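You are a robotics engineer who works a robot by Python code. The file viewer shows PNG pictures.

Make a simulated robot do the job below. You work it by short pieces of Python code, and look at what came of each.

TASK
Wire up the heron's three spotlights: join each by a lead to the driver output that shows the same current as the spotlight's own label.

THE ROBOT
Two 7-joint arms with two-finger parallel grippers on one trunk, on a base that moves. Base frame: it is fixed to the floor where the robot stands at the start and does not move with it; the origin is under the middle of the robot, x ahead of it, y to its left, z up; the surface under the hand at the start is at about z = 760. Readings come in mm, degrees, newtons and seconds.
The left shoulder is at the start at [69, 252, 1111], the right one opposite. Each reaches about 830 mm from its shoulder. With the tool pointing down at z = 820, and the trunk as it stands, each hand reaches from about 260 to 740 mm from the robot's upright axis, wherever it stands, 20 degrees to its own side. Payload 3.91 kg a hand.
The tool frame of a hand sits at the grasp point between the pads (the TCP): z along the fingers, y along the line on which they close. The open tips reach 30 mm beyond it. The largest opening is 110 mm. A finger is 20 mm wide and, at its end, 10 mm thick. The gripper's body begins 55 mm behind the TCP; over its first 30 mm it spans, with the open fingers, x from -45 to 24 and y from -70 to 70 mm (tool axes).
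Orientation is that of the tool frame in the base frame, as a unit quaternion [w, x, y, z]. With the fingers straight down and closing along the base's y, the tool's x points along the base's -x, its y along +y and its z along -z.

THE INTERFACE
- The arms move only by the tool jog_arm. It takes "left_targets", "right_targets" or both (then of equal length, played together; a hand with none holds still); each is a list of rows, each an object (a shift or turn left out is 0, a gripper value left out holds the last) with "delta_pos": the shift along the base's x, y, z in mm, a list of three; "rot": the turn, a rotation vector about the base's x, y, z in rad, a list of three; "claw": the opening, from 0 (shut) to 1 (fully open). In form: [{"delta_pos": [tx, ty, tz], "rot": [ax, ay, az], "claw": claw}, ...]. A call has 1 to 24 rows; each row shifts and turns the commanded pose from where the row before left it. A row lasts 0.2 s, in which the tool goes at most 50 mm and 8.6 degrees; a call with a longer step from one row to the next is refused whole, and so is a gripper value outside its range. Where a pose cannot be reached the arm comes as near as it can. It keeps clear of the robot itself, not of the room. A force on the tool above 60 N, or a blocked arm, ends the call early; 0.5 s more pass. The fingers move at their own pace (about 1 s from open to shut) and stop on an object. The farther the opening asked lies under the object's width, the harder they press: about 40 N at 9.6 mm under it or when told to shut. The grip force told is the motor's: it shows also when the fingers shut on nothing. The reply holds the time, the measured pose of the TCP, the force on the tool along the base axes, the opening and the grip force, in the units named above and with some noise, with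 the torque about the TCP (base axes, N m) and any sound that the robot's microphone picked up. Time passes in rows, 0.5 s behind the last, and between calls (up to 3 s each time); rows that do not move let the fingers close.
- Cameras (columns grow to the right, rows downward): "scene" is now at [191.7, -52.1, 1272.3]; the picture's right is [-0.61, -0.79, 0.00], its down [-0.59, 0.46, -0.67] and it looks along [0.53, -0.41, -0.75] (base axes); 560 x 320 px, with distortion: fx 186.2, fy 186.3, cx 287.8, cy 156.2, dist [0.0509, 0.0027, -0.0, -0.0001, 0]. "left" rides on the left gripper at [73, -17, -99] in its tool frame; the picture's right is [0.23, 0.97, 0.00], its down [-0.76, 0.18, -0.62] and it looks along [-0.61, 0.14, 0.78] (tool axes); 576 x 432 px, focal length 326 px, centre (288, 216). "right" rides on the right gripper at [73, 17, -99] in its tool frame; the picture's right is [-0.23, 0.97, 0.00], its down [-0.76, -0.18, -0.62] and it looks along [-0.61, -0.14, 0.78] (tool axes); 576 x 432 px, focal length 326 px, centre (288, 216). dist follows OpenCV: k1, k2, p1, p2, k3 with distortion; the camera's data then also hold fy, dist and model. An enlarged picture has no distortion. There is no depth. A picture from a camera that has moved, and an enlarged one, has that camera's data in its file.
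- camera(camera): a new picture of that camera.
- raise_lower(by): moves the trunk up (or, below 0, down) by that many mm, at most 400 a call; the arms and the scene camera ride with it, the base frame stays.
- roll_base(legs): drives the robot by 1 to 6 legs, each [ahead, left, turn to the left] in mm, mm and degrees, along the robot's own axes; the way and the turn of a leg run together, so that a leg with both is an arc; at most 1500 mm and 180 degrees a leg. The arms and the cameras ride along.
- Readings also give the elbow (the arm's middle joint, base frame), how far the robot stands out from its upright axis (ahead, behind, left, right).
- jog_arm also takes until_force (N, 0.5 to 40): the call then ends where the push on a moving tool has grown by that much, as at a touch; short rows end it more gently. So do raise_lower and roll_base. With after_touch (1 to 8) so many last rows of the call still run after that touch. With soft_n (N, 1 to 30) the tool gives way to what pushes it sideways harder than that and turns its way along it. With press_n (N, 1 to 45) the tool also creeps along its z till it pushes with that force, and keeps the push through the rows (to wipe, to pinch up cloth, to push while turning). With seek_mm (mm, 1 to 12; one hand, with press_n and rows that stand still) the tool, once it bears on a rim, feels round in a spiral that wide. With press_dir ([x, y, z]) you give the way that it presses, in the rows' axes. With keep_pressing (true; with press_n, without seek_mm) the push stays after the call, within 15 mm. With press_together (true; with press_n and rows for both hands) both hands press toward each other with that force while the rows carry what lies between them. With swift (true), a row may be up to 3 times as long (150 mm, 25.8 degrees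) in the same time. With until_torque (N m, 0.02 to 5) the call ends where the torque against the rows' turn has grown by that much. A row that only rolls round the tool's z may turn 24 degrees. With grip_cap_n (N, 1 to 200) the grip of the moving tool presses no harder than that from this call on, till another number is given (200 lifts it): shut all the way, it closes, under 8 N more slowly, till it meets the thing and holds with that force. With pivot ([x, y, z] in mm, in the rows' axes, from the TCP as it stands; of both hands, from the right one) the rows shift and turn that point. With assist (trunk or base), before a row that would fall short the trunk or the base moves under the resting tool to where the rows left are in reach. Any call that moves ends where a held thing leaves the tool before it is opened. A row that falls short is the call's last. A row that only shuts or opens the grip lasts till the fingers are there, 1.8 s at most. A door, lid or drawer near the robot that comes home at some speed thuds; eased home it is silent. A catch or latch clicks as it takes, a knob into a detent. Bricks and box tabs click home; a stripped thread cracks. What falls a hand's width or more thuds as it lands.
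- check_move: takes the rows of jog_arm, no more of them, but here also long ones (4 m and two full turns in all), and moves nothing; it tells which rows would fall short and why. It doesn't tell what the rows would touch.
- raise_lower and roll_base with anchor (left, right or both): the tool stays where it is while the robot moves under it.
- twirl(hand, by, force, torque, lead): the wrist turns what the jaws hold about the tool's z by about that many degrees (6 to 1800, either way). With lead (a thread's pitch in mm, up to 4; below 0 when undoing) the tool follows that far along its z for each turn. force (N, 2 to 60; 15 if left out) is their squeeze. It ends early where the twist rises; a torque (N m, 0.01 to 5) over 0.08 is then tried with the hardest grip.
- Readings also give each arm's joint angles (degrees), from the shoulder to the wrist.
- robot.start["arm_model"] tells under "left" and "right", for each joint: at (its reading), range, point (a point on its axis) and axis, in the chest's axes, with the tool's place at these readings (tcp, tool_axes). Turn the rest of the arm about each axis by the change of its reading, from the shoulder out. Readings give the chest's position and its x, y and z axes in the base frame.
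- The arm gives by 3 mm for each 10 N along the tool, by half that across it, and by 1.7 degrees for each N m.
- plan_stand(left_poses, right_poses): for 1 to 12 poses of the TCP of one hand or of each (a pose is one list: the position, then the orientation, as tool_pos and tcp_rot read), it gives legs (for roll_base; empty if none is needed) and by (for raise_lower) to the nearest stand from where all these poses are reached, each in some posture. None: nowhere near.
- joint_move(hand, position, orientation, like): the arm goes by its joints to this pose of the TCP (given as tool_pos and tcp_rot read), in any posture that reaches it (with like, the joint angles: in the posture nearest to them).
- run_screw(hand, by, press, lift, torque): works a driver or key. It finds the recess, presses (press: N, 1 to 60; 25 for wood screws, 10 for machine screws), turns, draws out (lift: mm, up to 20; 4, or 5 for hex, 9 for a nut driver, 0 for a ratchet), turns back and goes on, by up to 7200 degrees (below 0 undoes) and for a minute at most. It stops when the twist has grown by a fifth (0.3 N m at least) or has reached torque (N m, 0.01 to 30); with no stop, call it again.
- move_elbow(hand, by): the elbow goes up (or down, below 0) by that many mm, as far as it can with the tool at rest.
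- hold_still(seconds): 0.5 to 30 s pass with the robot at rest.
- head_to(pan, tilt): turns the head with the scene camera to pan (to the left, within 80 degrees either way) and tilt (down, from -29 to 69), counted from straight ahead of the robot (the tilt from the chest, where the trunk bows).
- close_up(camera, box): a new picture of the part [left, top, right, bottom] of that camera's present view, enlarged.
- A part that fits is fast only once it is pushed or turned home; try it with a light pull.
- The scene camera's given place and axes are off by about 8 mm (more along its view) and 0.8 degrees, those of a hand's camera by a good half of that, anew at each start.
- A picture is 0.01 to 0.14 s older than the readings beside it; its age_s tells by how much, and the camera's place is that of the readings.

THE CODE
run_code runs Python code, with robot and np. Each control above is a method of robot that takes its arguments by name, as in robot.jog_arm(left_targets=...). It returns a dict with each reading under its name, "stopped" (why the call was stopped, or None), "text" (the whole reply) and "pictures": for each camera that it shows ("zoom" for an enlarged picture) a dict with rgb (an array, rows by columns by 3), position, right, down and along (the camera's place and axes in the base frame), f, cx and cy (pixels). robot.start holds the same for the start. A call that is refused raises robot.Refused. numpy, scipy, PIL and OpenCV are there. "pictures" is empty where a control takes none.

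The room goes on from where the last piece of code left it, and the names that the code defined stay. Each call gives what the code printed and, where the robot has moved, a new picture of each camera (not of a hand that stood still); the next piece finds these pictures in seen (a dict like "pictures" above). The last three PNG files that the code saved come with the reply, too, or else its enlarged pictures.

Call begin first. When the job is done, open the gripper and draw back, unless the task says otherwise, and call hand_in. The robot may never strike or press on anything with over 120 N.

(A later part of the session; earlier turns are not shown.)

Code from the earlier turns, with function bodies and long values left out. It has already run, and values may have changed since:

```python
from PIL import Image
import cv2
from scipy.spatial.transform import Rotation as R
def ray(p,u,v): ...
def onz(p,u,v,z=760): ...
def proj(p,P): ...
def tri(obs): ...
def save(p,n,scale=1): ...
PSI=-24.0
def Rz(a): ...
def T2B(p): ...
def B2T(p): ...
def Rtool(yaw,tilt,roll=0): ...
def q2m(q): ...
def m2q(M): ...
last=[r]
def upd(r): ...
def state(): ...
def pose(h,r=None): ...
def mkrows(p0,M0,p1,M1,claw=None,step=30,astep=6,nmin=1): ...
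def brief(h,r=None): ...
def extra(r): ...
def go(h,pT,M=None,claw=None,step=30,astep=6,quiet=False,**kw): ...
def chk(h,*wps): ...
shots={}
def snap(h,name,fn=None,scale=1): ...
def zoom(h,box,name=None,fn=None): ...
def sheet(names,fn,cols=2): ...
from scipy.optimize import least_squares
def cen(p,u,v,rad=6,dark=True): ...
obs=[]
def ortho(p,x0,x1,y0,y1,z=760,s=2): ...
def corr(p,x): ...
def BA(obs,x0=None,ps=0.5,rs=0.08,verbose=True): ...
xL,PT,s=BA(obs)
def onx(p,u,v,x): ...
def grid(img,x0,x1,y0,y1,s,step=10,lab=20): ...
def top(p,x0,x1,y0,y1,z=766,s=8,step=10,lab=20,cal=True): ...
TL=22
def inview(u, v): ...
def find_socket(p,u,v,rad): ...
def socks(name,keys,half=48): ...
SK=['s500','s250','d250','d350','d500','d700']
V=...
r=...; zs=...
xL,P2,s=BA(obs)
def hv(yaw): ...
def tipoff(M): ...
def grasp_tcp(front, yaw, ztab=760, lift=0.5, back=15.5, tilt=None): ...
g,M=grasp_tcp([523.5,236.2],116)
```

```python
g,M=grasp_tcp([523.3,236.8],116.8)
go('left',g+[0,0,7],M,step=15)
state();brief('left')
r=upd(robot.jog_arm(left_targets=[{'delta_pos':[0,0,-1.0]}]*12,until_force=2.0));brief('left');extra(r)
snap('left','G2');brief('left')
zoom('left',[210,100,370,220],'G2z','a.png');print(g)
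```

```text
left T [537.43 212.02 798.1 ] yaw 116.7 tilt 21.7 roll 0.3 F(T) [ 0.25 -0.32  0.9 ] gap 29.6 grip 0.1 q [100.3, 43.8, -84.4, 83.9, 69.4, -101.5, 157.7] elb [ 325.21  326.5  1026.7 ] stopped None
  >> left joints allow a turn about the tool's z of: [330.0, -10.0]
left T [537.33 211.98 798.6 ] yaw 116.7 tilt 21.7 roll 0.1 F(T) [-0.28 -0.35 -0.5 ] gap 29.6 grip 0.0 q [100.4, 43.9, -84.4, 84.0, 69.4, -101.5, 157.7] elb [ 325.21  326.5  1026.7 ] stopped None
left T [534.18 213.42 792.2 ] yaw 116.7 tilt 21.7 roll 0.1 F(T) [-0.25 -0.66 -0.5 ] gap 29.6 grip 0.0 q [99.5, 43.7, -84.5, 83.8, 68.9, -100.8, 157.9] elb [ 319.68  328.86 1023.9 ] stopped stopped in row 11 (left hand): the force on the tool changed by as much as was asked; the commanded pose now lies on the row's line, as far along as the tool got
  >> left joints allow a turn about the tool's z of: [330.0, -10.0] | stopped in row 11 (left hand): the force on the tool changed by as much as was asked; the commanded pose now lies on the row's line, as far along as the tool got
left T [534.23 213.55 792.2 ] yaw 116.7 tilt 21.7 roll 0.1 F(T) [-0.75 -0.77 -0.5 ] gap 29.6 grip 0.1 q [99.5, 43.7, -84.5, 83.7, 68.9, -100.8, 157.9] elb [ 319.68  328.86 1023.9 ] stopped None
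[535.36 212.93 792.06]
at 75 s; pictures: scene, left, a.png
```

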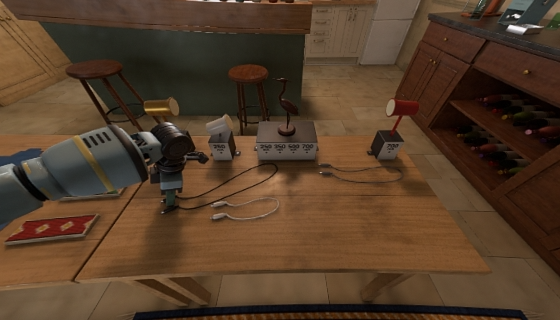

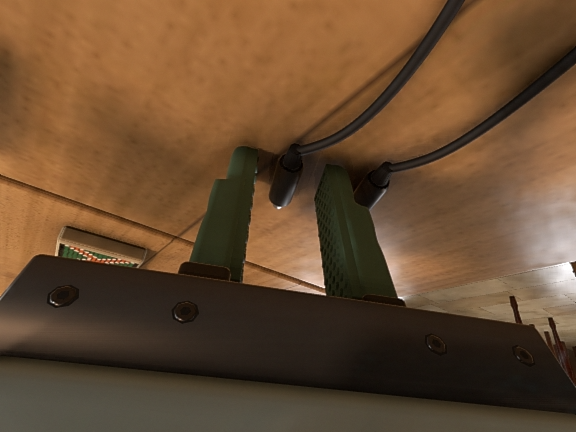

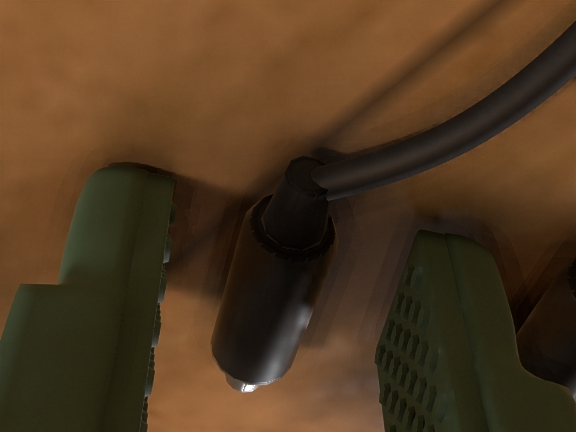

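```python
zc=corr(shots['G2z'],xL)
a=B2T(onz(zc,176,178,760.3));b=B2T(onz(zc,417,232,760.3));c=B2T(onz(zc,293,222,766));print(a,b,(a+b)/2,np.linalg.norm(a-b),c)
r=upd(robot.jog_arm(left_targets=[{'claw':0.14}]));brief('left')
r=upd(robot.jog_arm(left_targets=[{'claw':0.0},{},{}]));brief('left');extra(r)
snap('left','G3');zoom('left',[230,120,350,210],'G3z','a.png')
p,M=pose('left')
go('left',B2T(p)+[0,0,50],step=12)
snap('left','G4');zoom('left',[230,120,350,210],'G4z','b.png')
zoom('scene',[130,160,220,225],None,'c.png')
```

```text
[547.68 222.24 760.3 ] [519.81 209.07 760.3 ] [533.74 215.65 760.3 ] 30.825381932740886 [536.28 213.01 766.  ]
left T [534.19 213.64 792.2 ] yaw 116.7 tilt 21.7 roll 0.1 F(T) [-0.2  -0.53 -0.4 ] gap 15.5 grip 0.1 q [99.5, 43.7, -84.5, 83.7, 68.9, -100.8, 157.9] elb [ 319.68  328.86 1023.9 ] stopped None
left T [534.28 213.68 792.2 ] yaw 116.7 tilt 21.7 roll 0.1 F(T) [-1.09  0.72 -0.3 ] gap 10.0 grip 39.9 q [99.5, 43.7, -84.5, 83.7, 68.9, -100.8, 157.9] elb [ 319.68  328.86 1023.9 ] stopped None
  >> left joints allow a turn about the tool's z of: [330.0, -10.0]
left T [534.66 211.34 842.6 ] yaw 116.8 tilt 21.7 roll 0.3 F(T) [ 0.31  0.03 -0.2 ] gap 10.0 grip 40.3 q [103.0, 45.2, -81.7, 87.2, 71.2, -106.7, 158.3] elb [ 317.98  333.9  1044.5 ] stopped None
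  >> left joints allow a turn about the tool's z of: [330.0, -10.0]
at 79 s; pictures: scene, left, a.png, b.png, c.png
```

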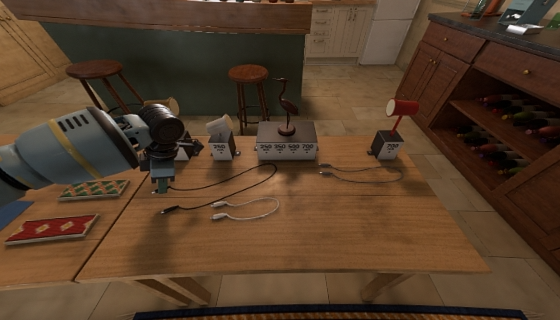

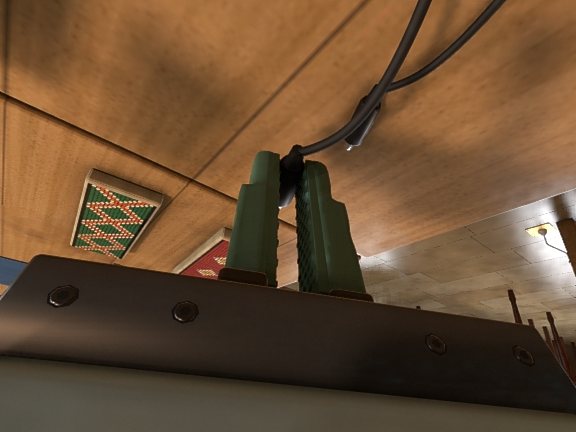

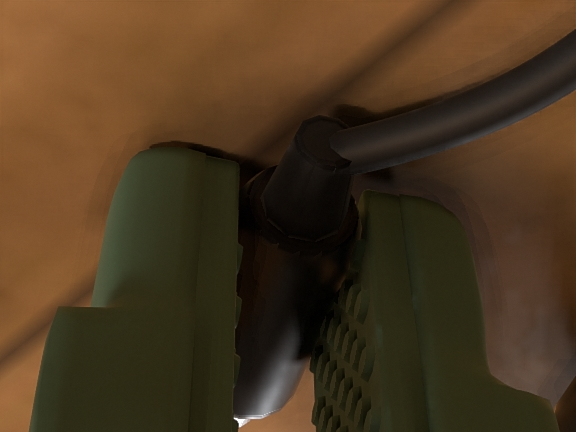

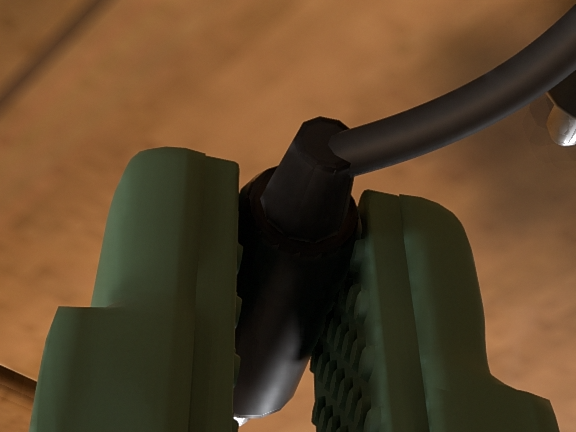

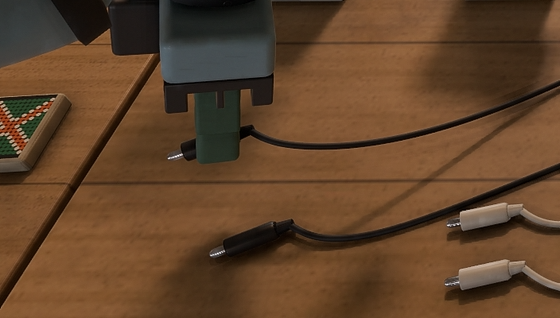

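```python
def camM(p): return np.c_[p['right'],p['down'],p['along']]
def note_grip(name,front,zax=766.0):
    p=shots[name];pc=corr(p,xL);t,M=p['tcp'],p['M']
    y=M[:,1];ax=np.cross(y,[0,0,1.]);ax/=np.linalg.norm(ax)
    tip=T2B([front[0],front[1],zax])+9*ax
    tip=tip-y*((tip-t)@y)
    C=camM(pc)
    G=dict(tip_tool=M.T@(tip-t),ax_tool=M.T@ax,tip_cam=C.T@(tip-pc['position']),ax_cam=C.T@ax)
    print(G);return G
GR=note_grip('G3',[523.3,236.8])
def drawplug(z,G,fn,extra_pts=()):
    zc=corr(z,xL);C=camM(zc);img=np.ascontiguousarray(z['rgb']).copy()
    tip=zc['position']+C@G['tip_cam'];ax=C@G['ax_cam'];e1=np.cross(ax,[0,0,1.]);e1/=np.linalg.norm(e1);e2=np.cross(ax,e1)
    for s_,rad,col in((2.7,2.7,(255,0,0)),(9,6,(0,255,0)),(35,6,(0,255,0)),(45,2.7,(0,255,255))):
        pts=np.array([proj(zc,tip-ax*s_+rad*(np.cos(a)*e1+np.sin(a)*e2))-0.5 for a in np.linspace(0,2*np.pi,40)])
        cv2.polylines(img,[np.int32(pts*16)],True,col,1,cv2.LINE_AA,4)
    for P in extra_pts:
        u,v=proj(zc,T2B(P));cv2.drawMarker(img,(int(u),int(v)),(255,0,255),0,14,1)
    Image.fromarray(img).save(fn)
zoom('left',[220,125,360,230],'G4y');drawplug(shots['G4y'],GR,'a.png')
go('left',[590,90,860],Rtool(85,TL),step=20,astep=4)
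zoom('scene',[130,120,340,240],None,'b.png')
go('left',[615,-50,860],Rtool(40,TL),step=20,astep=4)
zoom('scene',[130,120,340,240],None,'c.png')
```

```text
{'tip_tool': array([-22.45,  -0.  ,  37.13]), 'ax_tool': array([-0.93, -0.  ,  0.37]), 'tip_cam': array([ -4.62,  -5.68, 170.06]), 'ax_cam': array([-0.21,  0.48,  0.85])}
left T [587.42  89.9  858.6 ] yaw 85.0 tilt 22.2 roll -0.5 F(T) [0.69 0.42 0.1 ] gap 10.0 grip 40.2 q [108.2, 28.2, -85.5, 81.1, 65.2, -104.0, 137.1] elb [ 374.88  250.1  1053.9 ] stopped None
  >> left joints allow a turn about the tool's z of: [310.0, -40.0]
left T [619.23 -49.41 860.2 ] yaw 40.1 tilt 21.9 roll 0.4 F(T) [-0.18 -0.08  0.5 ] gap 10.0 grip 39.9 q [110.2, 12.9, -89.5, 74.5, 60.8, -91.7, 103.2] elb [ 402.29  163.24 1061.2 ] stopped None
  >> left joints allow a turn about the tool's z of: [280.0, -110.0]
at 84 s; pictures: scene, left, a.png, b.png, c.png
```

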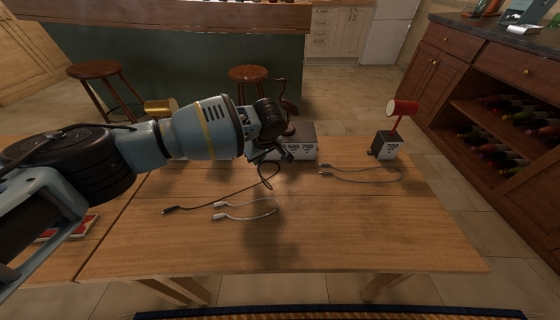

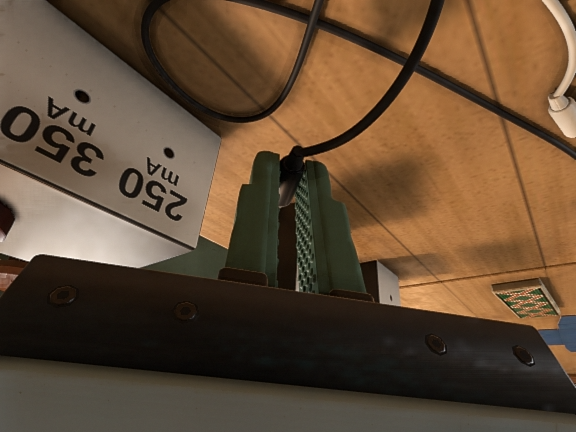

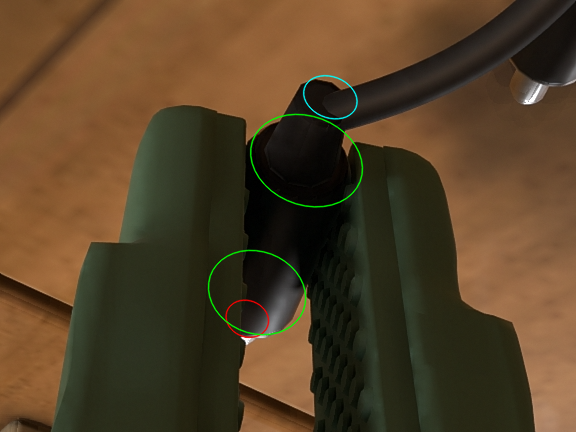

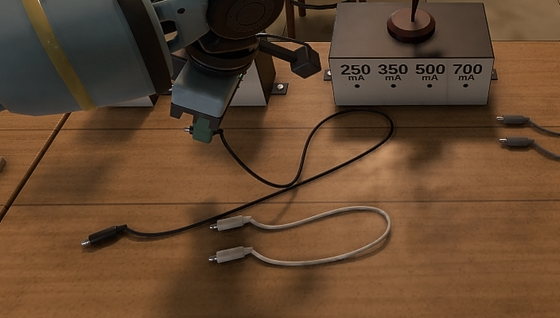

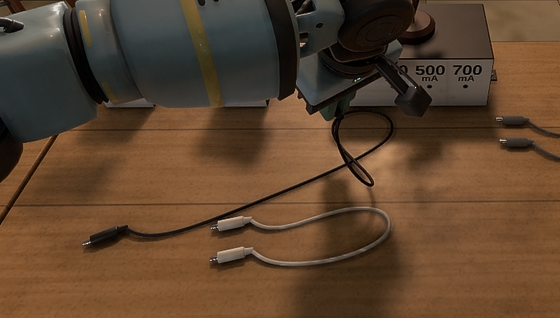

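```python
GR['tip_cam']=GR['tip_cam']+np.array([-0.5,0.9,0])
YAW=0.4
def tipnow(G,name='tmp',settle=True):
    p=snap('left',name);pc=corr(p,xL);C=camM(pc)
    return B2T(pc['position']+C@G['tip_cam']),B2T(C@G['ax_cam'])
def tcp_for(tipT,G,M): return np.array(tipT,float)-B2T(M@G['tip_tool'])
Mi=Rtool(YAW,21.7)
S_=PT['d500']
go('left',tcp_for(S_+[-45,0,15],GR,Mi),Mi,step=20,astep=4)
go('left',tcp_for(S_+[-25,0,0],GR,Mi),Mi,step=10)
t,a=tipnow(GR,'I1');print('tip',t,'ax',a,'socket',S_);brief('left')
zoom('left',[210,125,370,245],'I1z');drawplug(shots['I1z'],GR,'a.png',[S_])
zoom('scene',[250,130,330,190],None,'b.png')
```

```text
left T [ 620.79 -164.53  841.5 ] yaw 0.3 tilt 21.4 roll -0.1 F(T) [-0.86 -0.27 -0.2 ] gap 10.0 grip 40.4 q [109.2, 2.2, -91.7, 66.5, 61.8, -75.9, 69.5] elb [ 402.23  100.16 1053.2 ] stopped None
  >> left joints allow a turn about the tool's z of: [240.0, -130.0]
left T [ 644.61 -163.44  825.1 ] yaw 0.4 tilt 21.8 roll -0.0 F(T) [ 0.78 -0.53 -0.1 ] gap 10.0 grip 40.1 q [107.7, -0.6, -91.5, 57.9, 61.3, -72.6, 64.8] elb [ 396.52   86.45 1044.  ] stopped None
  >> left joints allow a turn about the tool's z of: [240.0, -130.0]
tip [ 680.32 -162.32  800.57] ax [1.   0.01 0.01] socket [ 703.01 -164.03  799.71]
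left T [ 644.75 -163.27  824.9 ] yaw 0.5 tilt 22.2 roll -0.1 F(T) [-0.81 -0.14  0.8 ] gap 10.0 grip 39.8 q [107.7, -0.6, -91.5, 57.9, 61.3, -72.5, 64.8] elb [ 396.52   86.45 1044.  ] stopped None
at 88 s; pictures: scene, left, a.png, b.png
```

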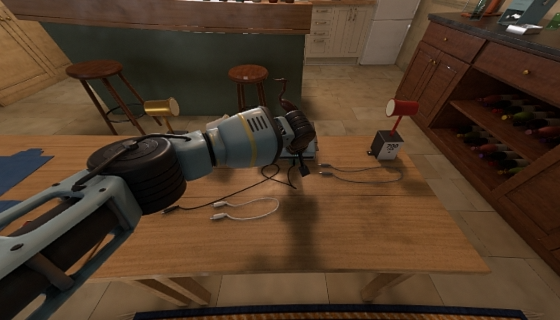

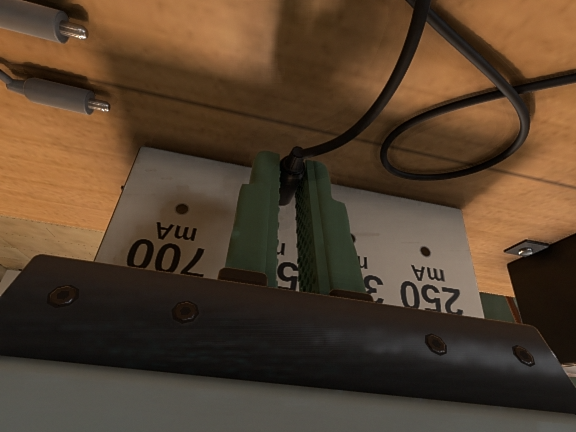

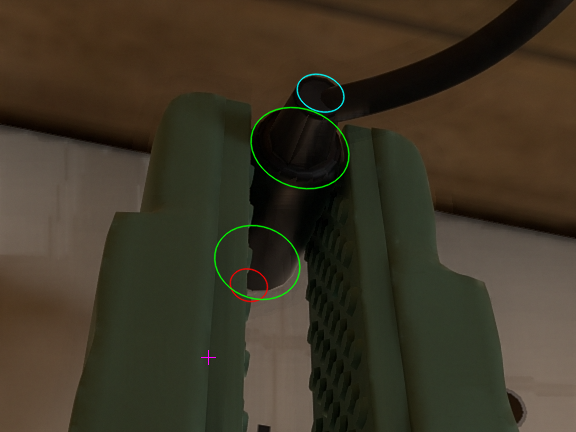

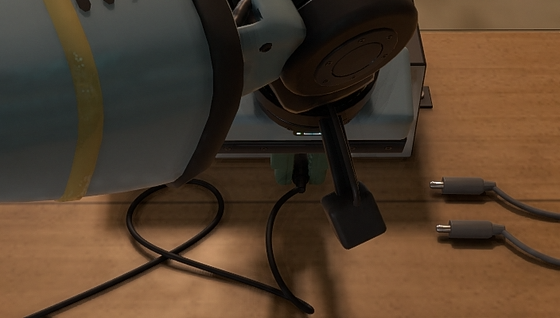

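```python
brief('right')
Mo=Rtool(90,30)
chk('right',([480,-450,1000],Rtool(45,15)),([600,-350,900],Mo),([650,-325,835],Mo))
```

```text
right T [ 315.34 -532.47 1145.2 ] yaw -0.8 tilt 0.1 roll 0.1 F(T) [ 0.04 -0.09 -0.3 ] gap 110.1 grip 0.0 q [43.3, 117.4, 12.8, 120.5, 127.6, -98.4, 33.0] elb [  46.97 -673.19 1271.4 ] stopped None
right hand would fall short: row 3 (row 3: joint 1, 2 at its end (1 is at the shoulder); short by 25.0 mm and 0.0 degrees; another posture of the arm reaches the last pose; with assist the robot looks for a place from which the rows are in reach)
at 88 s; pictures: scene
```

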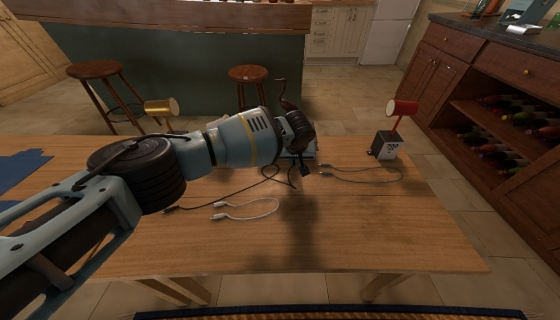

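```python
AM=robot.start['arm_model']
def fk(h,q,r=None):
    r=r or last[0];m=AM[h];Rm=np.eye(3);t=np.zeros(3);pts=[]
    for i in range(7):
        a=np.array(m['axis'][i]);a/=np.linalg.norm(a);p=np.array(m['point'][i]);pts.append(Rm@p+t)
        Ri=R.from_rotvec(a*np.radians(q[i]-m['at'][i])).as_matrix()
        t=Rm@(p-Ri@p)+t;Rm=Rm@Ri
    C=np.array(r['chest axes']).T;c=np.array(r['chest position'])
    return c+C@(Rm@np.array(m['tcp'])+t),C@Rm@np.array(m['tool_axes']).T,np.array([c+C@p for p in pts])
for h in('left','right'):
    p,M,pts=fk(h,last[0][h+'_joint angles']);print(p-pose(h)[0],np.degrees(R.from_matrix(M@pose(h)[1].T).as_rotvec()))
def ik(h,pT,M,q0,w=0.02):
    rg=np.array(AM[h]['range'])
    def f(q):
        p,Mq,_=fk(h,q);return np.r_[p-T2B(pT),200*R.from_matrix(Mq@M.T).as_rotvec(),w*(q-q0)]
    s=least_squares(f,np.clip(q0,rg[:,0]+3,rg[:,1]-3),bounds=(rg[:,0]+2,rg[:,1]-2))
    return s.x,np.linalg.norm(s.fun[:6]),B2T(fk(h,s.x)[2][3])
for q0 in ([110,45,85,100,-80,-85,-50],[110,45,-85,100,80,-85,50],[110,45,85,100,80,-85,50],[110,45,-85,100,-80,-85,50],[43,117,13,120,127,-98,33]):
    print(q0)
    for pT,M in (([450,-500,1030],Rtool(20,15)),([650,-325,835],Mo)):
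        print('   ',ik('right',pT,M,np.array(q0,float)))
```

```text
[ 0.09 -0.52  1.44] [-0.04  0.22 -0.07]
[ 0.48 -0.04 -0.18] [-0.09  0.14 -0.07]
[110, 45, 85, 100, -80, -85, -50]
    (array([ 168.  ,  -21.  ,  128.88,  115.17, -112.38,  -64.94,  -96.47]), np.float64(16.317182192132133), array([ 288.3 , -286.07, 1339.32]))
    (array([135.61, -21.  , 145.  ,  92.  , -66.1 , -64.76, 170.  ]), np.float64(132.33308691417375), array([ 375.61, -281.66, 1177.98]))
[110, 45, -85, 100, 80, -85, 50]
    (array([120.86,  75.44, -73.13, 118.18,  93.65, -92.34,  22.33]), np.float64(0.006100052073442035), array([ 169.72, -696.66, 1123.12]))
    (array([ 99.17,  27.17, -68.74,  53.65,  97.12, -77.95, -70.79]), np.float64(0.03658544786863857), array([ 355.75, -511.71, 1016.4 ]))
[110, 45, 85, 100, 80, -85, 50]
    (array([ -0.7 , 110.6 ,  38.46, 118.18, 104.08, -73.51,  19.39]), np.float64(0.01718303006914469), array([ 145.78, -686.34, 1216.03]))
    (array([  83.4 ,   10.33,  -14.91,   53.64,   49.32, -101.21,  -77.75]), np.float64(0.029415878433529205), array([ 346.98, -436.53,  943.14]))
[110, 45, -85, 100, -80, -85, 50]
    (array([108.68,  74.01, -59.  , 118.18,  91.69, -96.09,  22.51]), np.float64(0.02189556430694248), array([ 175.93, -694.7 , 1105.17]))
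    (array([  83.71,   11.37,  -17.23,   53.64,   51.68, -100.3 ,  -76.99]), np.float64(0.0331657438527858), array([ 346.98, -441.37,  944.84]))
[43, 117, 13, 120, 127, -98, 33]
    (array([ 11.2 , 119.54,  20.66, 118.17, 111.15, -63.07,  15.83]), np.float64(0.006259597397841134), array([ 138.69, -665.59, 1267.2 ]))
    (array([-64.  , 145.  ,  74.63,  66.27, 123.99, -56.52, -71.56]), np.float64(23.953663878957773), array([ 349.29, -551.65, 1087.89]))
at 88 s; pictures: none, as the robot has not moved
```

```python
q0=np.array(last[0]['right_joint angles']);q1=np.array([120.9,75.4,-73.1,118.2,93.6,-92.3,22.3])
path=np.array([B2T(fk('right',q0+(q1-q0)*s_)[0]) for s_ in np.linspace(0,1,11)]);print(path)
if path[:,2].min()>980 and path[:,0].max()<560 and path[:,1].max()<-380:
    r=upd(robot.joint_move(hand='right',position=[float(x) for x in T2B([450,-500,1030])],orientation=m2q(Rtool(20,15)),like=[float(x) for x in q1]));brief('right');extra(r);brief('left')
    chk('right',([560,-400,930],Rtool(70,25)),([650,-340,880],Mo),([650,-325,835],Mo))
```

```text
[[ 315.79 -532.31 1145.02]
 [ 317.65 -553.66 1131.39]
 [ 322.37 -568.68 1114.84]
 [ 330.62 -577.05 1096.85]
 [ 342.48 -578.84 1079.  ]
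 [ 357.54 -574.52 1062.7 ]
 [ 375.03 -564.92 1049.07]
 [ 393.96 -551.19 1038.84]
 [ 413.33 -534.7  1032.36]
 [ 432.32 -516.98 1029.64]
 [ 450.33 -499.62 1030.52]]
right T [ 449.46 -499.58 1030.4 ] yaw 20.1 tilt 15.1 roll 0.1 F(T) [-0.24  0.55  0.5 ] gap 110.1 grip 0.1 q [118.2, 75.0, -69.3, 118.1, 93.5, -93.6, 22.6] elb [ 172.78 -694.9  1116.5 ] stopped None
left T [ 644.79 -163.36  825.2 ] yaw 0.5 tilt 22.2 roll -0.1 F(T) [ 0.99  1.21 -0.7 ] gap 10.0 grip 39.9 q [108.5, -0.5, -92.1, 58.3, 62.0, -72.5, 65.1] elb [ 395.68   85.64 1043.4 ] stopped None
every row is in reach
at 91 s; pictures: scene, right
```

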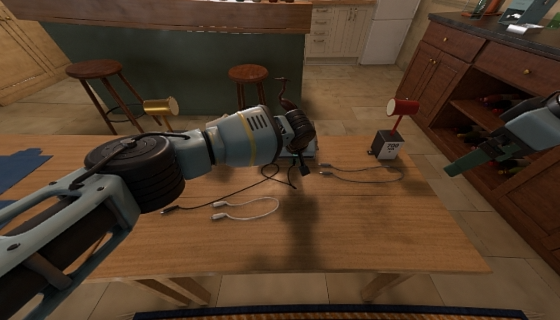

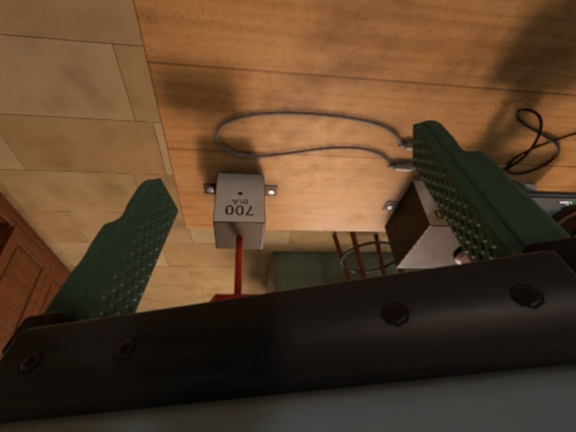

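```python
go('right',[560,-400,930],Rtool(70,25),quiet=True)
go('right',[635,-335,845],Mo,step=20)
p=snap('right','O1');t,a=tipnow(GR);print(t,a)
def side(name,fn,center,half=48,h='right'):
    p=snap(h,name);u,v=proj(p,T2B(center))
    l=int(np.clip(u-half,0,576-2*half));t=int(np.clip(v-half*.75,0,432-1.5*half))
    z=zoom(h,[l,t,l+2*half,t+1.5*half],name+'z')
    Image.fromarray(z['rgb'][::-1,::-1]).resize((1152,864),Image.LANCZOS).save(fn);return z
z=side('O1','a.png',t+[-5,0,0],60)
```

```text
right T [ 635.06 -334.52  845.3 ] yaw 89.9 tilt 29.8 roll -0.1 F(T) [-0.34  0.51  0.5 ] gap 110.1 grip 0.1 q [100.8, 31.8, -73.4, 60.3, 100.8, -75.9, -68.1] elb [ 343.31 -537.76 1027.9 ] stopped None
  >> right joints allow a turn about the tool's z of: [240.0, -100.0]
[ 680.28 -162.45  800.68] [1.   0.01 0.01]
at 97 s; pictures: scene, right, a.png
```

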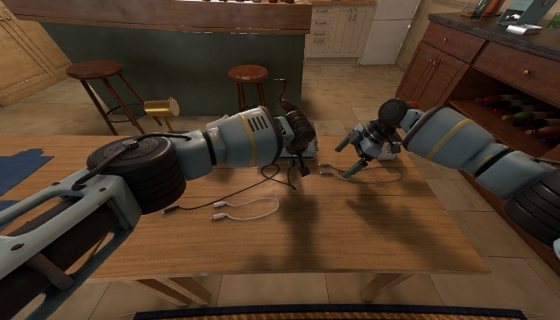

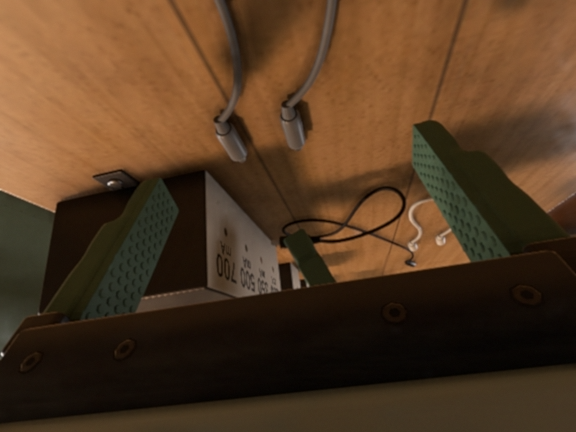

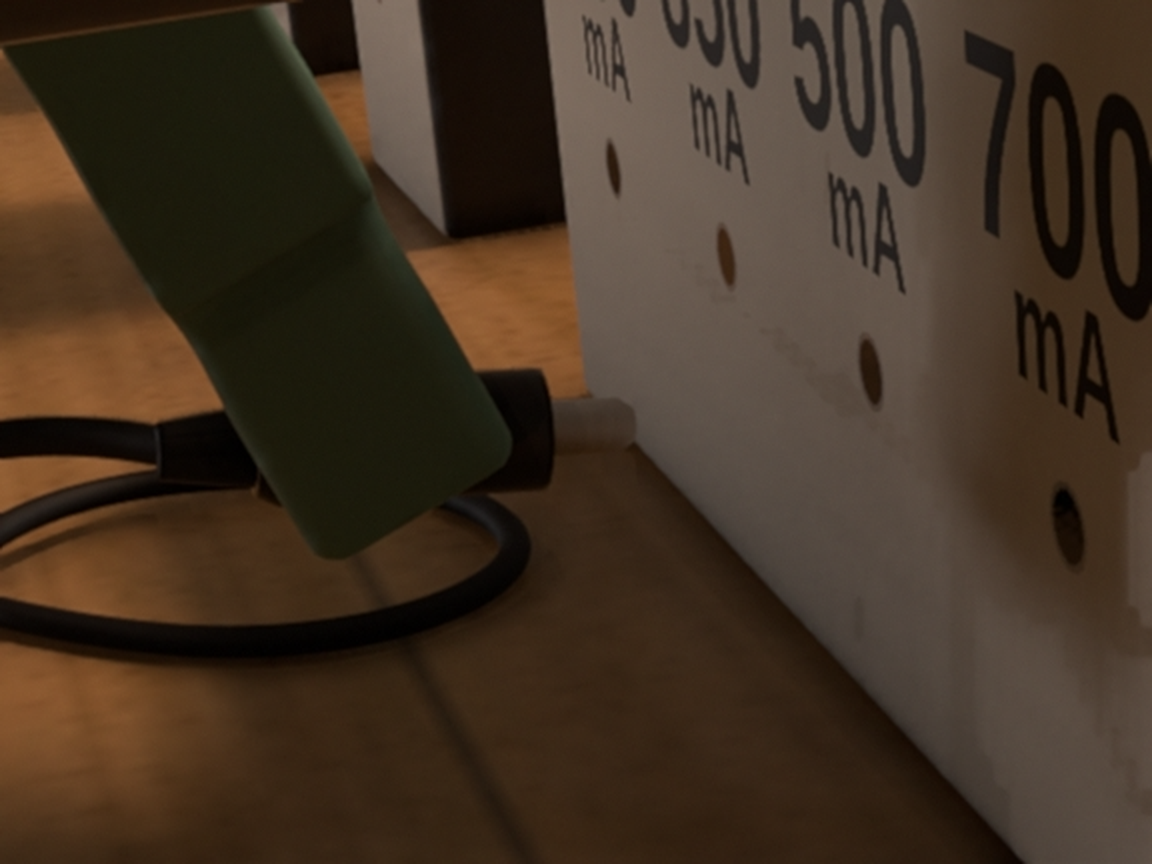

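```python
def sideortho(p,lat,x0,x1,z0,z1,s=12,fn=None,gain=1.6):
    xs=np.arange(x0,x1,1/s);zs=np.arange(z1,z0,-1/s)
    ZZ,XX=np.meshgrid(zs,xs,indexing='ij')
    P=np.stack([XX,np.full_like(XX,lat),ZZ],-1)@Rz(PSI).T-p['position']
    a,b,c=P@p['right'],P@p['down'],P@p['along']
    img=cv2.remap(p['rgb'],(p['f']*a/c+p['cx']-.5).astype('f'),(p['f']*b/c+p['cy']-.5).astype('f'),cv2.INTER_CUBIC)
    img=np.clip(255*(img/255.)**0.7*gain/1.2,0,255).astype(np.uint8);ov=img.copy()
    for x in np.arange(np.ceil(x0/5)*5,x1,5): c_=int((x-x0)*s);cv2.line(ov,(c_,0),(c_,img.shape[0]),(0,255,255),1)
    for z in np.arange(np.ceil(z0/5)*5,z1,5): r_=int((z1-z)*s);cv2.line(ov,(0,r_),(img.shape[1],r_),(0,255,255),1)
    img=cv2.addWeighted(img,.8,ov,.2,0)
    for x in np.arange(np.ceil(x0/10)*10,x1,10): cv2.putText(img,'%d'%x,(int((x-x0)*s)+2,12),0,0.4,(255,255,0),1)
    for z in np.arange(np.ceil(z0/5)*5,z1,5): cv2.putText(img,'%d'%z,(2,int((z1-z)*s)-2),0,0.4,(255,255,0),1)
    if fn: Image.fromarray(img).save(fn)
    return img
def ony(p,u,v,y):
    o,d=ray(p,u,v);o=B2T(o);d=B2T(d);return o+d*(y-o[1])/d[1]
z=shots['O1z']
f2=lambda u,v:(576-u/2,432-v/2)
for k,uv in dict(d700=(1068,526),d500=(871,371),d350=(726,256),d250=(614,168)).items(): print(k,ony(z,*f2(*uv),PT[k][1]))
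for k,uv in dict(tip=(636,421),front=(548,429),rear=(160,452)).items(): print(k,ony(z,*f2(*uv),-162.4))
sideortho(z,-163,625,715,780,825,fn='a.png')
```

```text
d700 [ 706.08 -213.8   801.66]
d500 [ 705.4  -164.03  801.8 ]
d350 [ 704.9  -114.14  801.87]
d250 [704.38 -64.18 801.84]
tip [ 681.85 -162.4   800.31]
front [ 673.08 -162.4   801.03]
rear [ 635.62 -162.4   805.34]
at 97 s; pictures: a.png
```

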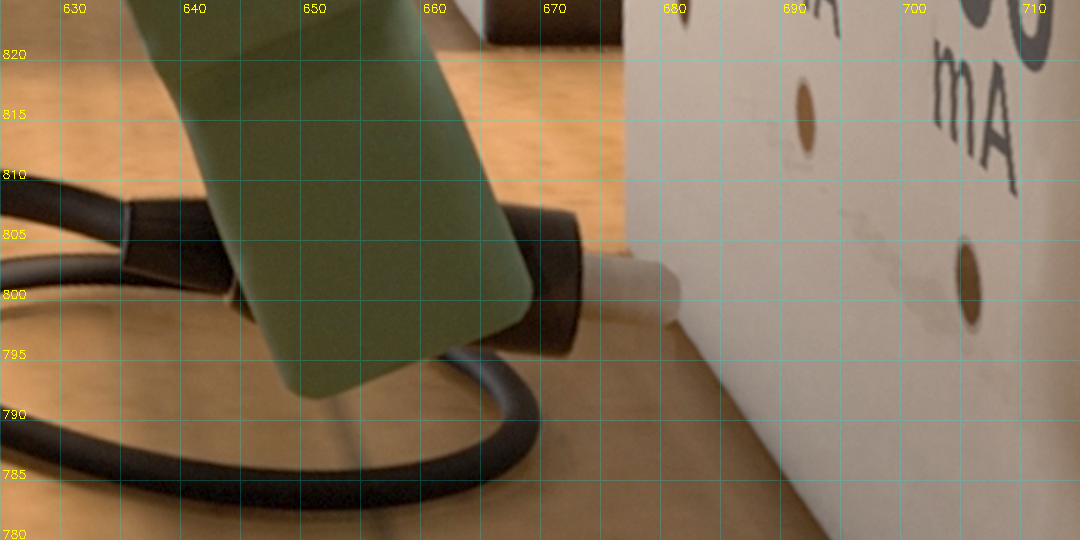

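```python
def regrip(G,name,dtip,pitch_deg):
    # observed: tip moved by dtip (table frame) against the model; plug's true pitch (nose up +)
    p=shots[name];pc=corr(p,xL);C=camM(pc);M=p['M']
    a=C@G['ax_cam'];h=np.array([a[0],a[1],0]);h/=np.linalg.norm(h);an=h*np.cos(np.radians(pitch_deg))+np.array([0,0,np.sin(np.radians(pitch_deg))])
    d=T2B(dtip)
    return dict(tip_cam=G['tip_cam']+C.T@d,ax_cam=C.T@an,tip_tool=G['tip_tool']+M.T@d,ax_tool=M.T@an)
def aim(G,target,yaw=YAW,pitch=0,tol=0.35,it=3,step=5,rot=True):
    for i in range(it):
        t,a=tipnow(G);p0,M0=pose('left')
        dyaw=yaw-np.degrees(np.arctan2(a[1],a[0]));dp=pitch-np.degrees(np.arcsin(a[2]))
        e=np.array(target)-t
        if not rot or (abs(dyaw)<0.6 and abs(dp)<0.6): dyaw=dp=0
        if np.linalg.norm(e)<tol and dyaw==0 and dp==0: break
        dR=R.from_rotvec(np.radians(dyaw)*np.array([0,0,1.])).as_matrix()@R.from_rotvec(-np.radians(dp)*T2B(hv(yaw+90))).as_matrix()
        lever=T2B(t)-p0
        p1=p0+T2B(e)+lever-dR@lever
        r=upd(robot.jog_arm(left_targets=mkrows(p0,M0,p1,dR@M0,None,step,2)))
        if r['stopped']: print(r['stopped']);break
    t,a=tipnow(G,'aimed');print('tip-target',t-np.array(target),'yaw %.1f pitch %.1f'%(np.degrees(np.arctan2(a[1],a[0])),np.degrees(np.arcsin(a[2]))));brief('left')
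    return t
GR=regrip(GR,'tmp',[-0.8,0,-2.4],-6.2)
t=aim(GR,S_+[-7,0,0])
z=side('O2','c.png',S_+[-25,0,0],48)
sideortho(z,S_[1],640,715,780,825,fn='a.png')
zoom('left',[220,125,360,230],'I2z');drawplug(shots['I2z'],GR,'b.png',[S_])
```

```text
tip-target [ 0.16 -0.51 -2.01] yaw 0.4 pitch -0.3
left T [ 658.47 -165.81  822.3 ] yaw 0.4 tilt 27.9 roll -0.2 F(T) [ 0.14  0.17 -0.2 ] gap 10.1 grip 39.7 q [107.4, -0.9, -93.9, 57.7, 56.1, -68.3, 68.0] elb [ 395.64   85.95 1041.4 ] stopped None
at 102 s; pictures: scene, left, c.png, a.png, b.png
```

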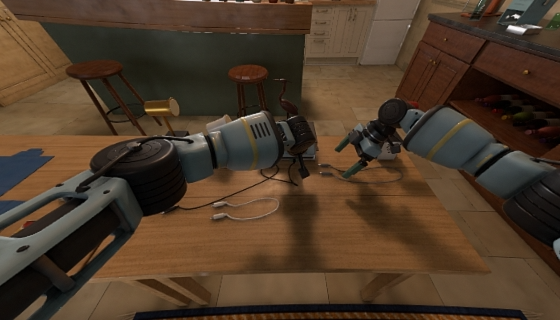

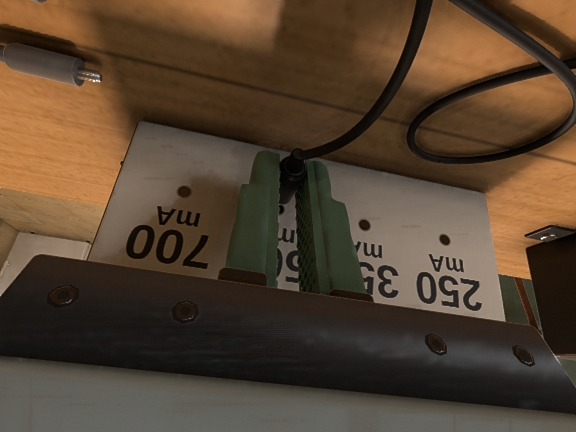

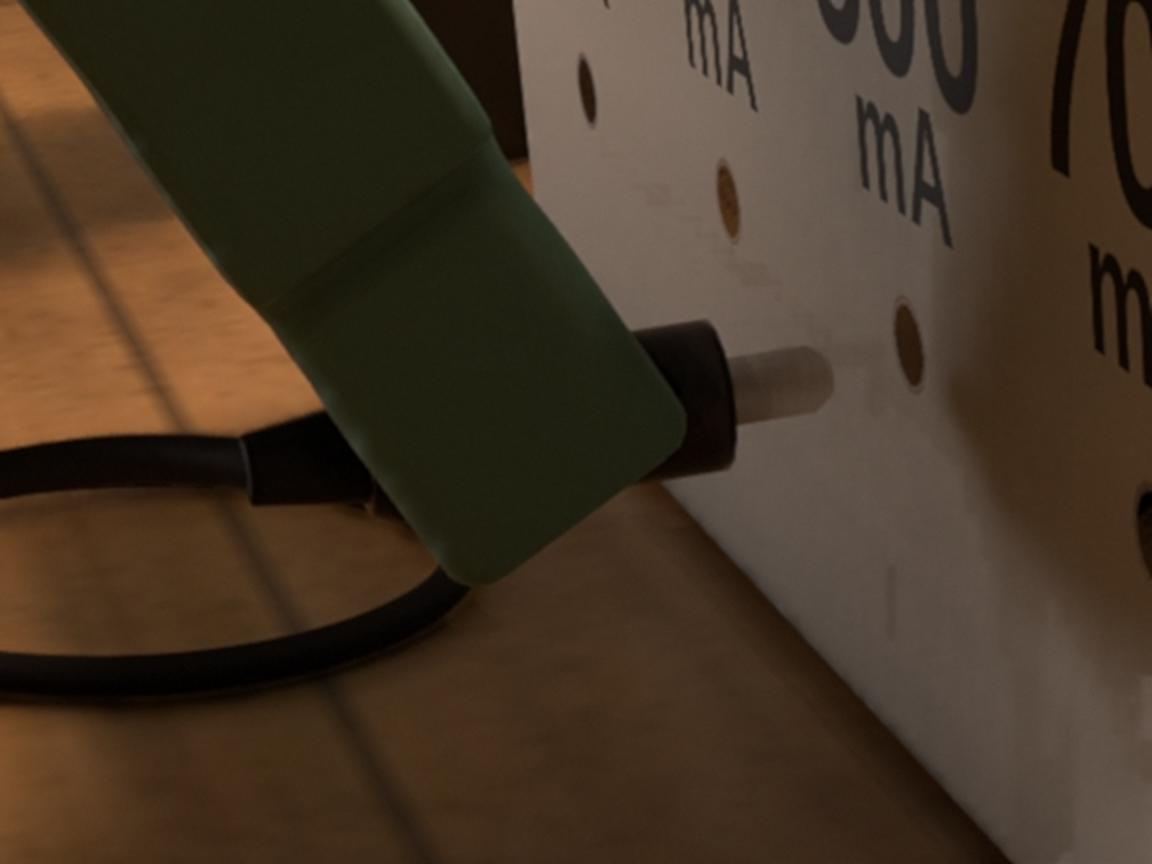

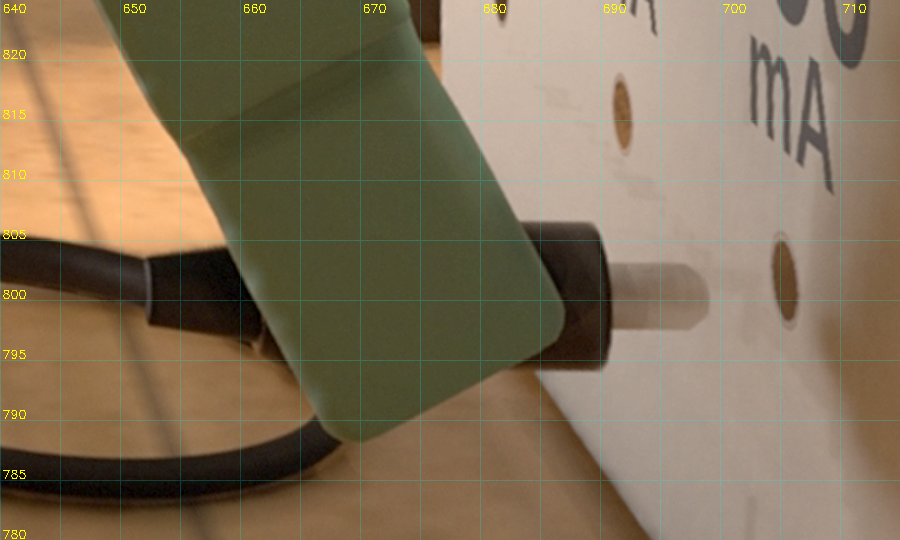

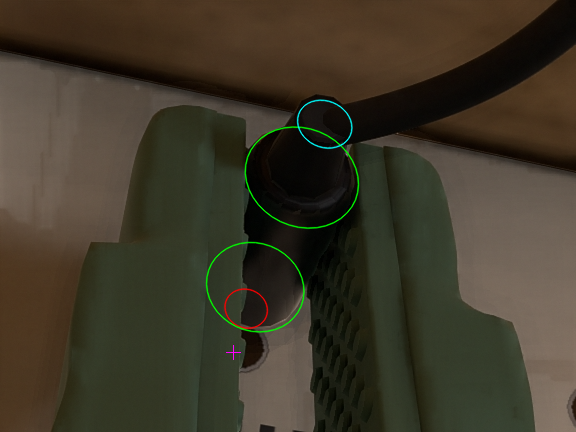

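```python
def sock_now(k,half=48):
    p=shots['tmp'];pc=corr(p,xL);u,v=proj(pc,T2B(PT[k]))
    l=int(np.clip(u-half,0,576-2*half));t=int(np.clip(v-half*.75,0,432-1.5*half))
    z=zoom('left',[l,t,l+2*half,t+1.5*half],'sn'+k);zc=corr(z,xL)
    u,v=proj(zc,T2B(PT[k]));dist=np.linalg.norm(T2B(PT[k])-zc['position'])
    b=find_socket(z,u,v,3.2*z['f']/dist)
    return None if b is None else onx(zc,b[1],b[2],PT[k][0])-PT[k]
def nudge(d,h='left',n=1,hold=2,**kw):
    d=T2B(d)/n
    return upd(robot.jog_arm(**{h+'_targets':[{'delta_pos':[float(x) for x in d]}]*n+[{}]*hold},**kw))
t,a=tipnow(GR);print(t-S_,[sock_now(k) for k in('d700','d350','d250')])
nudge([0,1.5,1.3]);t,a=tipnow(GR);print(t-S_,[sock_now(k) for k in('d700','d350','d250')]);brief('left')
t,a=tipnow(GR);print(t-S_)
z=side('O2','c.png',S_+[-25,0,0],48)
sideortho(z,S_[1]+1.5,640,715,780,825,fn='a.png')
zoom('left',[235,150,335,225],'I2z');drawplug(shots['I2z'],GR,'b.png',[S_])
```

```text
[-6.79 -0.33 -1.9 ] [array([ 0.  ,  0.58, -1.17]), array([ 0.  ,  0.48, -1.11]), array([ 0.  ,  0.49, -1.09])]
[-5.88  0.55 -0.32] [array([ 0.  ,  0.59, -0.11]), array([ 0.  , -0.07, -0.09]), array([ 0.  , -0.38, -0.07])]
left T [ 658.41 -164.2   823.3 ] yaw 0.4 tilt 27.9 roll -0.2 F(T) [0.44 0.74 0.2 ] gap 10.1 grip 40.1 q [107.5, -0.6, -93.8, 58.0, 56.2, -68.5, 68.1] elb [ 394.37   83.42 1044.8 ] stopped None
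[-5.93  0.4  -0.32]
at 104 s; pictures: scene, c.png, a.png, b.png
```

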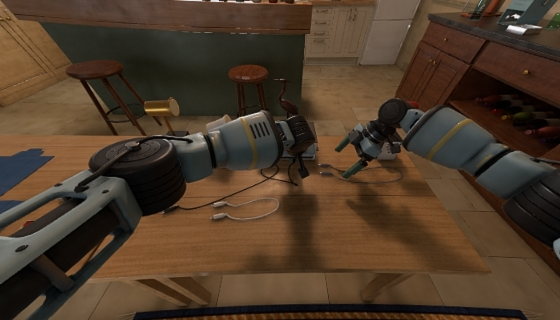

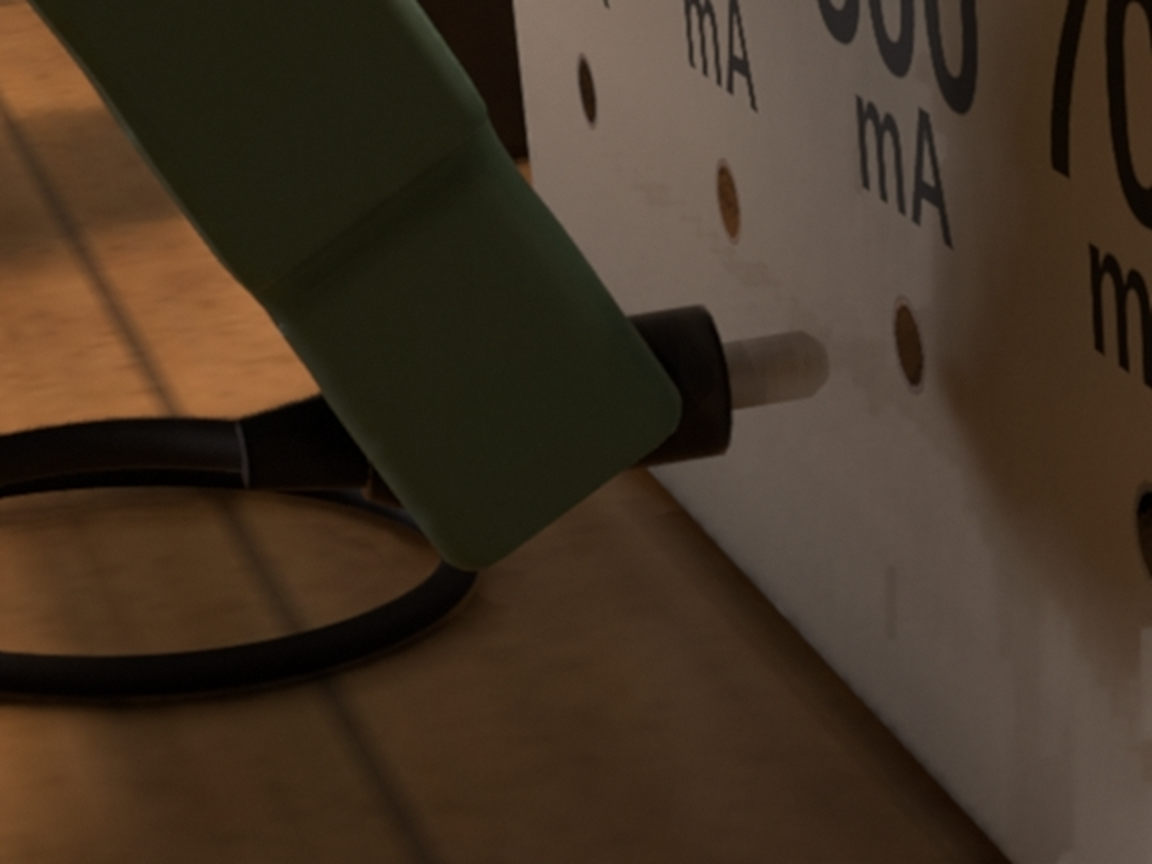

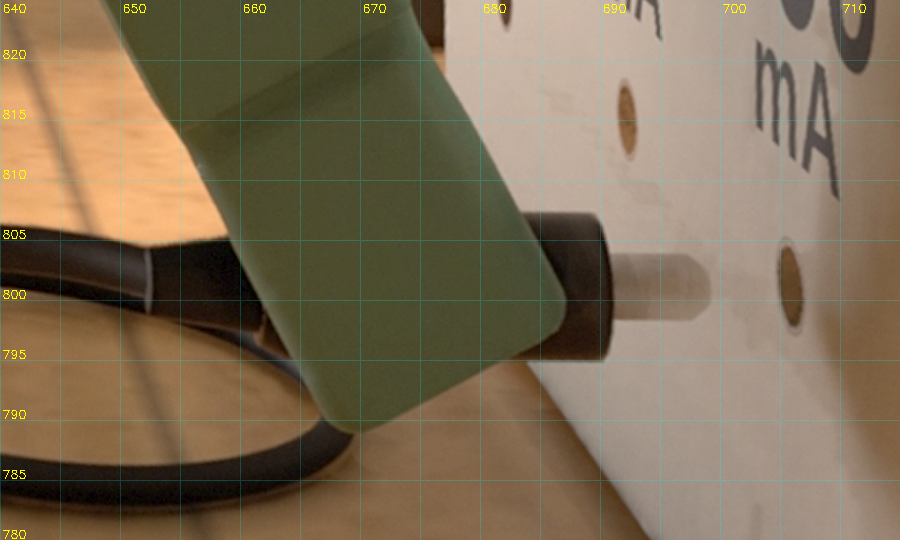

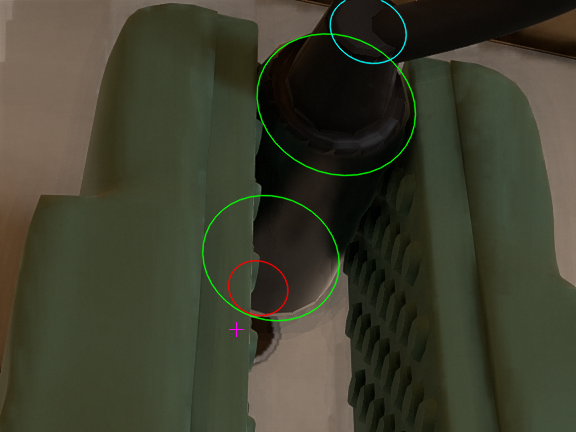

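```python
def push(d,n,**kw):
    dd=T2B(hv(YAW)*d/n)
    r=upd(robot.jog_arm(left_targets=[{'delta_pos':[float(x) for x in dd]}]*n,**kw));brief('left');extra(r);return r
p_before=B2T(pose('left')[0])
push(11,11,until_force=4)
t,a=tipnow(GR);print(t-S_,B2T(pose('left')[0])-p_before);brief('left')
z=side('O2','c.png',S_+[-25,0,0],48)
sideortho(z,S_[1],640,715,780,825,fn='c.png')
```

```text
left T [ 666.79 -163.86  823.3 ] yaw 0.4 tilt 28.1 roll -0.3 F(T) [-0.06 -0.36 -0.1 ] gap 10.1 grip 39.9 q [107.4, -1.6, -93.4, 55.4, 56.5, -67.7, 66.3] elb [ 396.16   80.38 1044.7 ] stopped stopped in row 10 (left hand): the force on the tool changed by as much as was asked; the commanded pose now lies on the row's line, as far along as the tool got
  >> left joints allow a turn about the tool's z of: [240.0, -130.0] | stopped in row 10 (left hand): the force on the tool changed by as much as was asked; the commanded pose now lies on the row's line, as far along as the tool got
[0.09 0.6  0.15] [ 8.44  0.47 -0.2 ]
left T [ 666.75 -163.77  823.1 ] yaw 0.5 tilt 28.1 roll -0.3 F(T) [-1.2   0.23  1.5 ] gap 10.1 grip 40.2 q [107.3, -1.6, -93.4, 55.4, 56.3, -67.7, 66.5] elb [ 392.68   78.83 1044.3 ] stopped None
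at 108 s; pictures: scene, left, c.png
```

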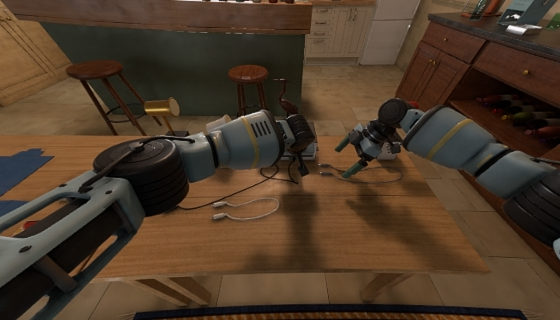

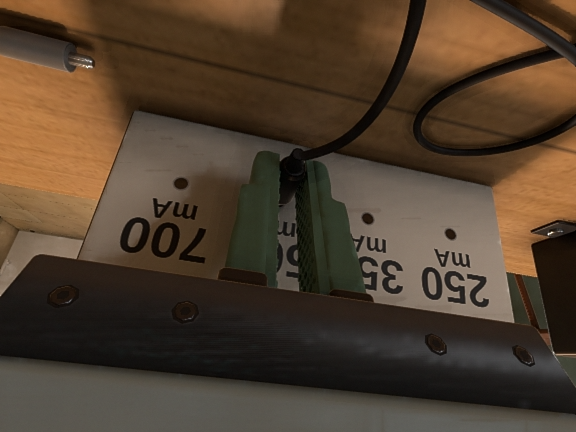

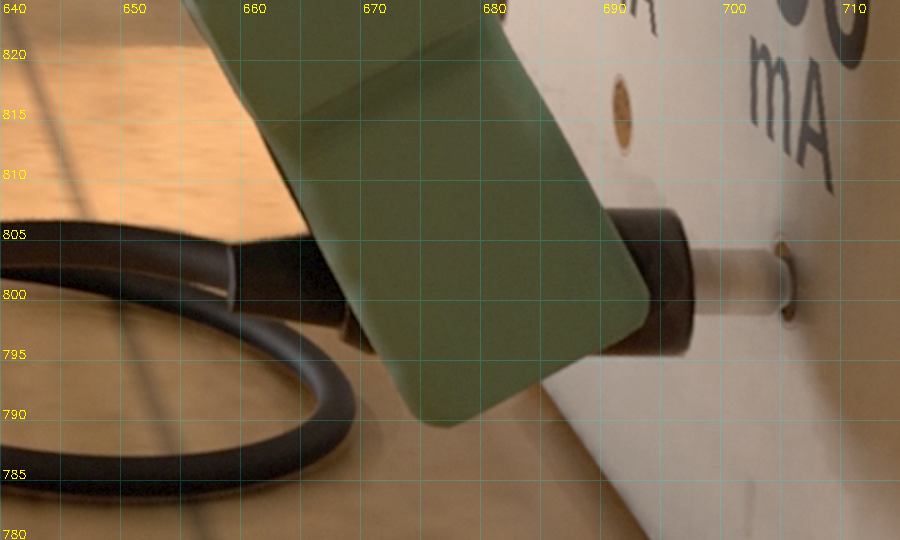

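```python
t,a=tipnow(GR);print(t-S_,[sock_now(k) for k in('d700','d350','d250')])
z=zoom('left',[240,140,336,212],'I2z');z['rgb']=np.clip(255*(z['rgb']/255.)**0.55,0,255).astype(np.uint8);drawplug(z,GR,'b.png',[S_])
Image.open('b.png').resize((1152,864),Image.LANCZOS).save('b.png')
z=side('O2','a.png',S_+[-8,0,0],24)
```

```text
[0.09 0.65 0.13] [array([ 0.  ,  0.31, -0.01]), array([0.  , 0.28, 0.11]), array([0.  , 0.24, 0.16])]
at 109 s; pictures: scene, b.png, a.png
```

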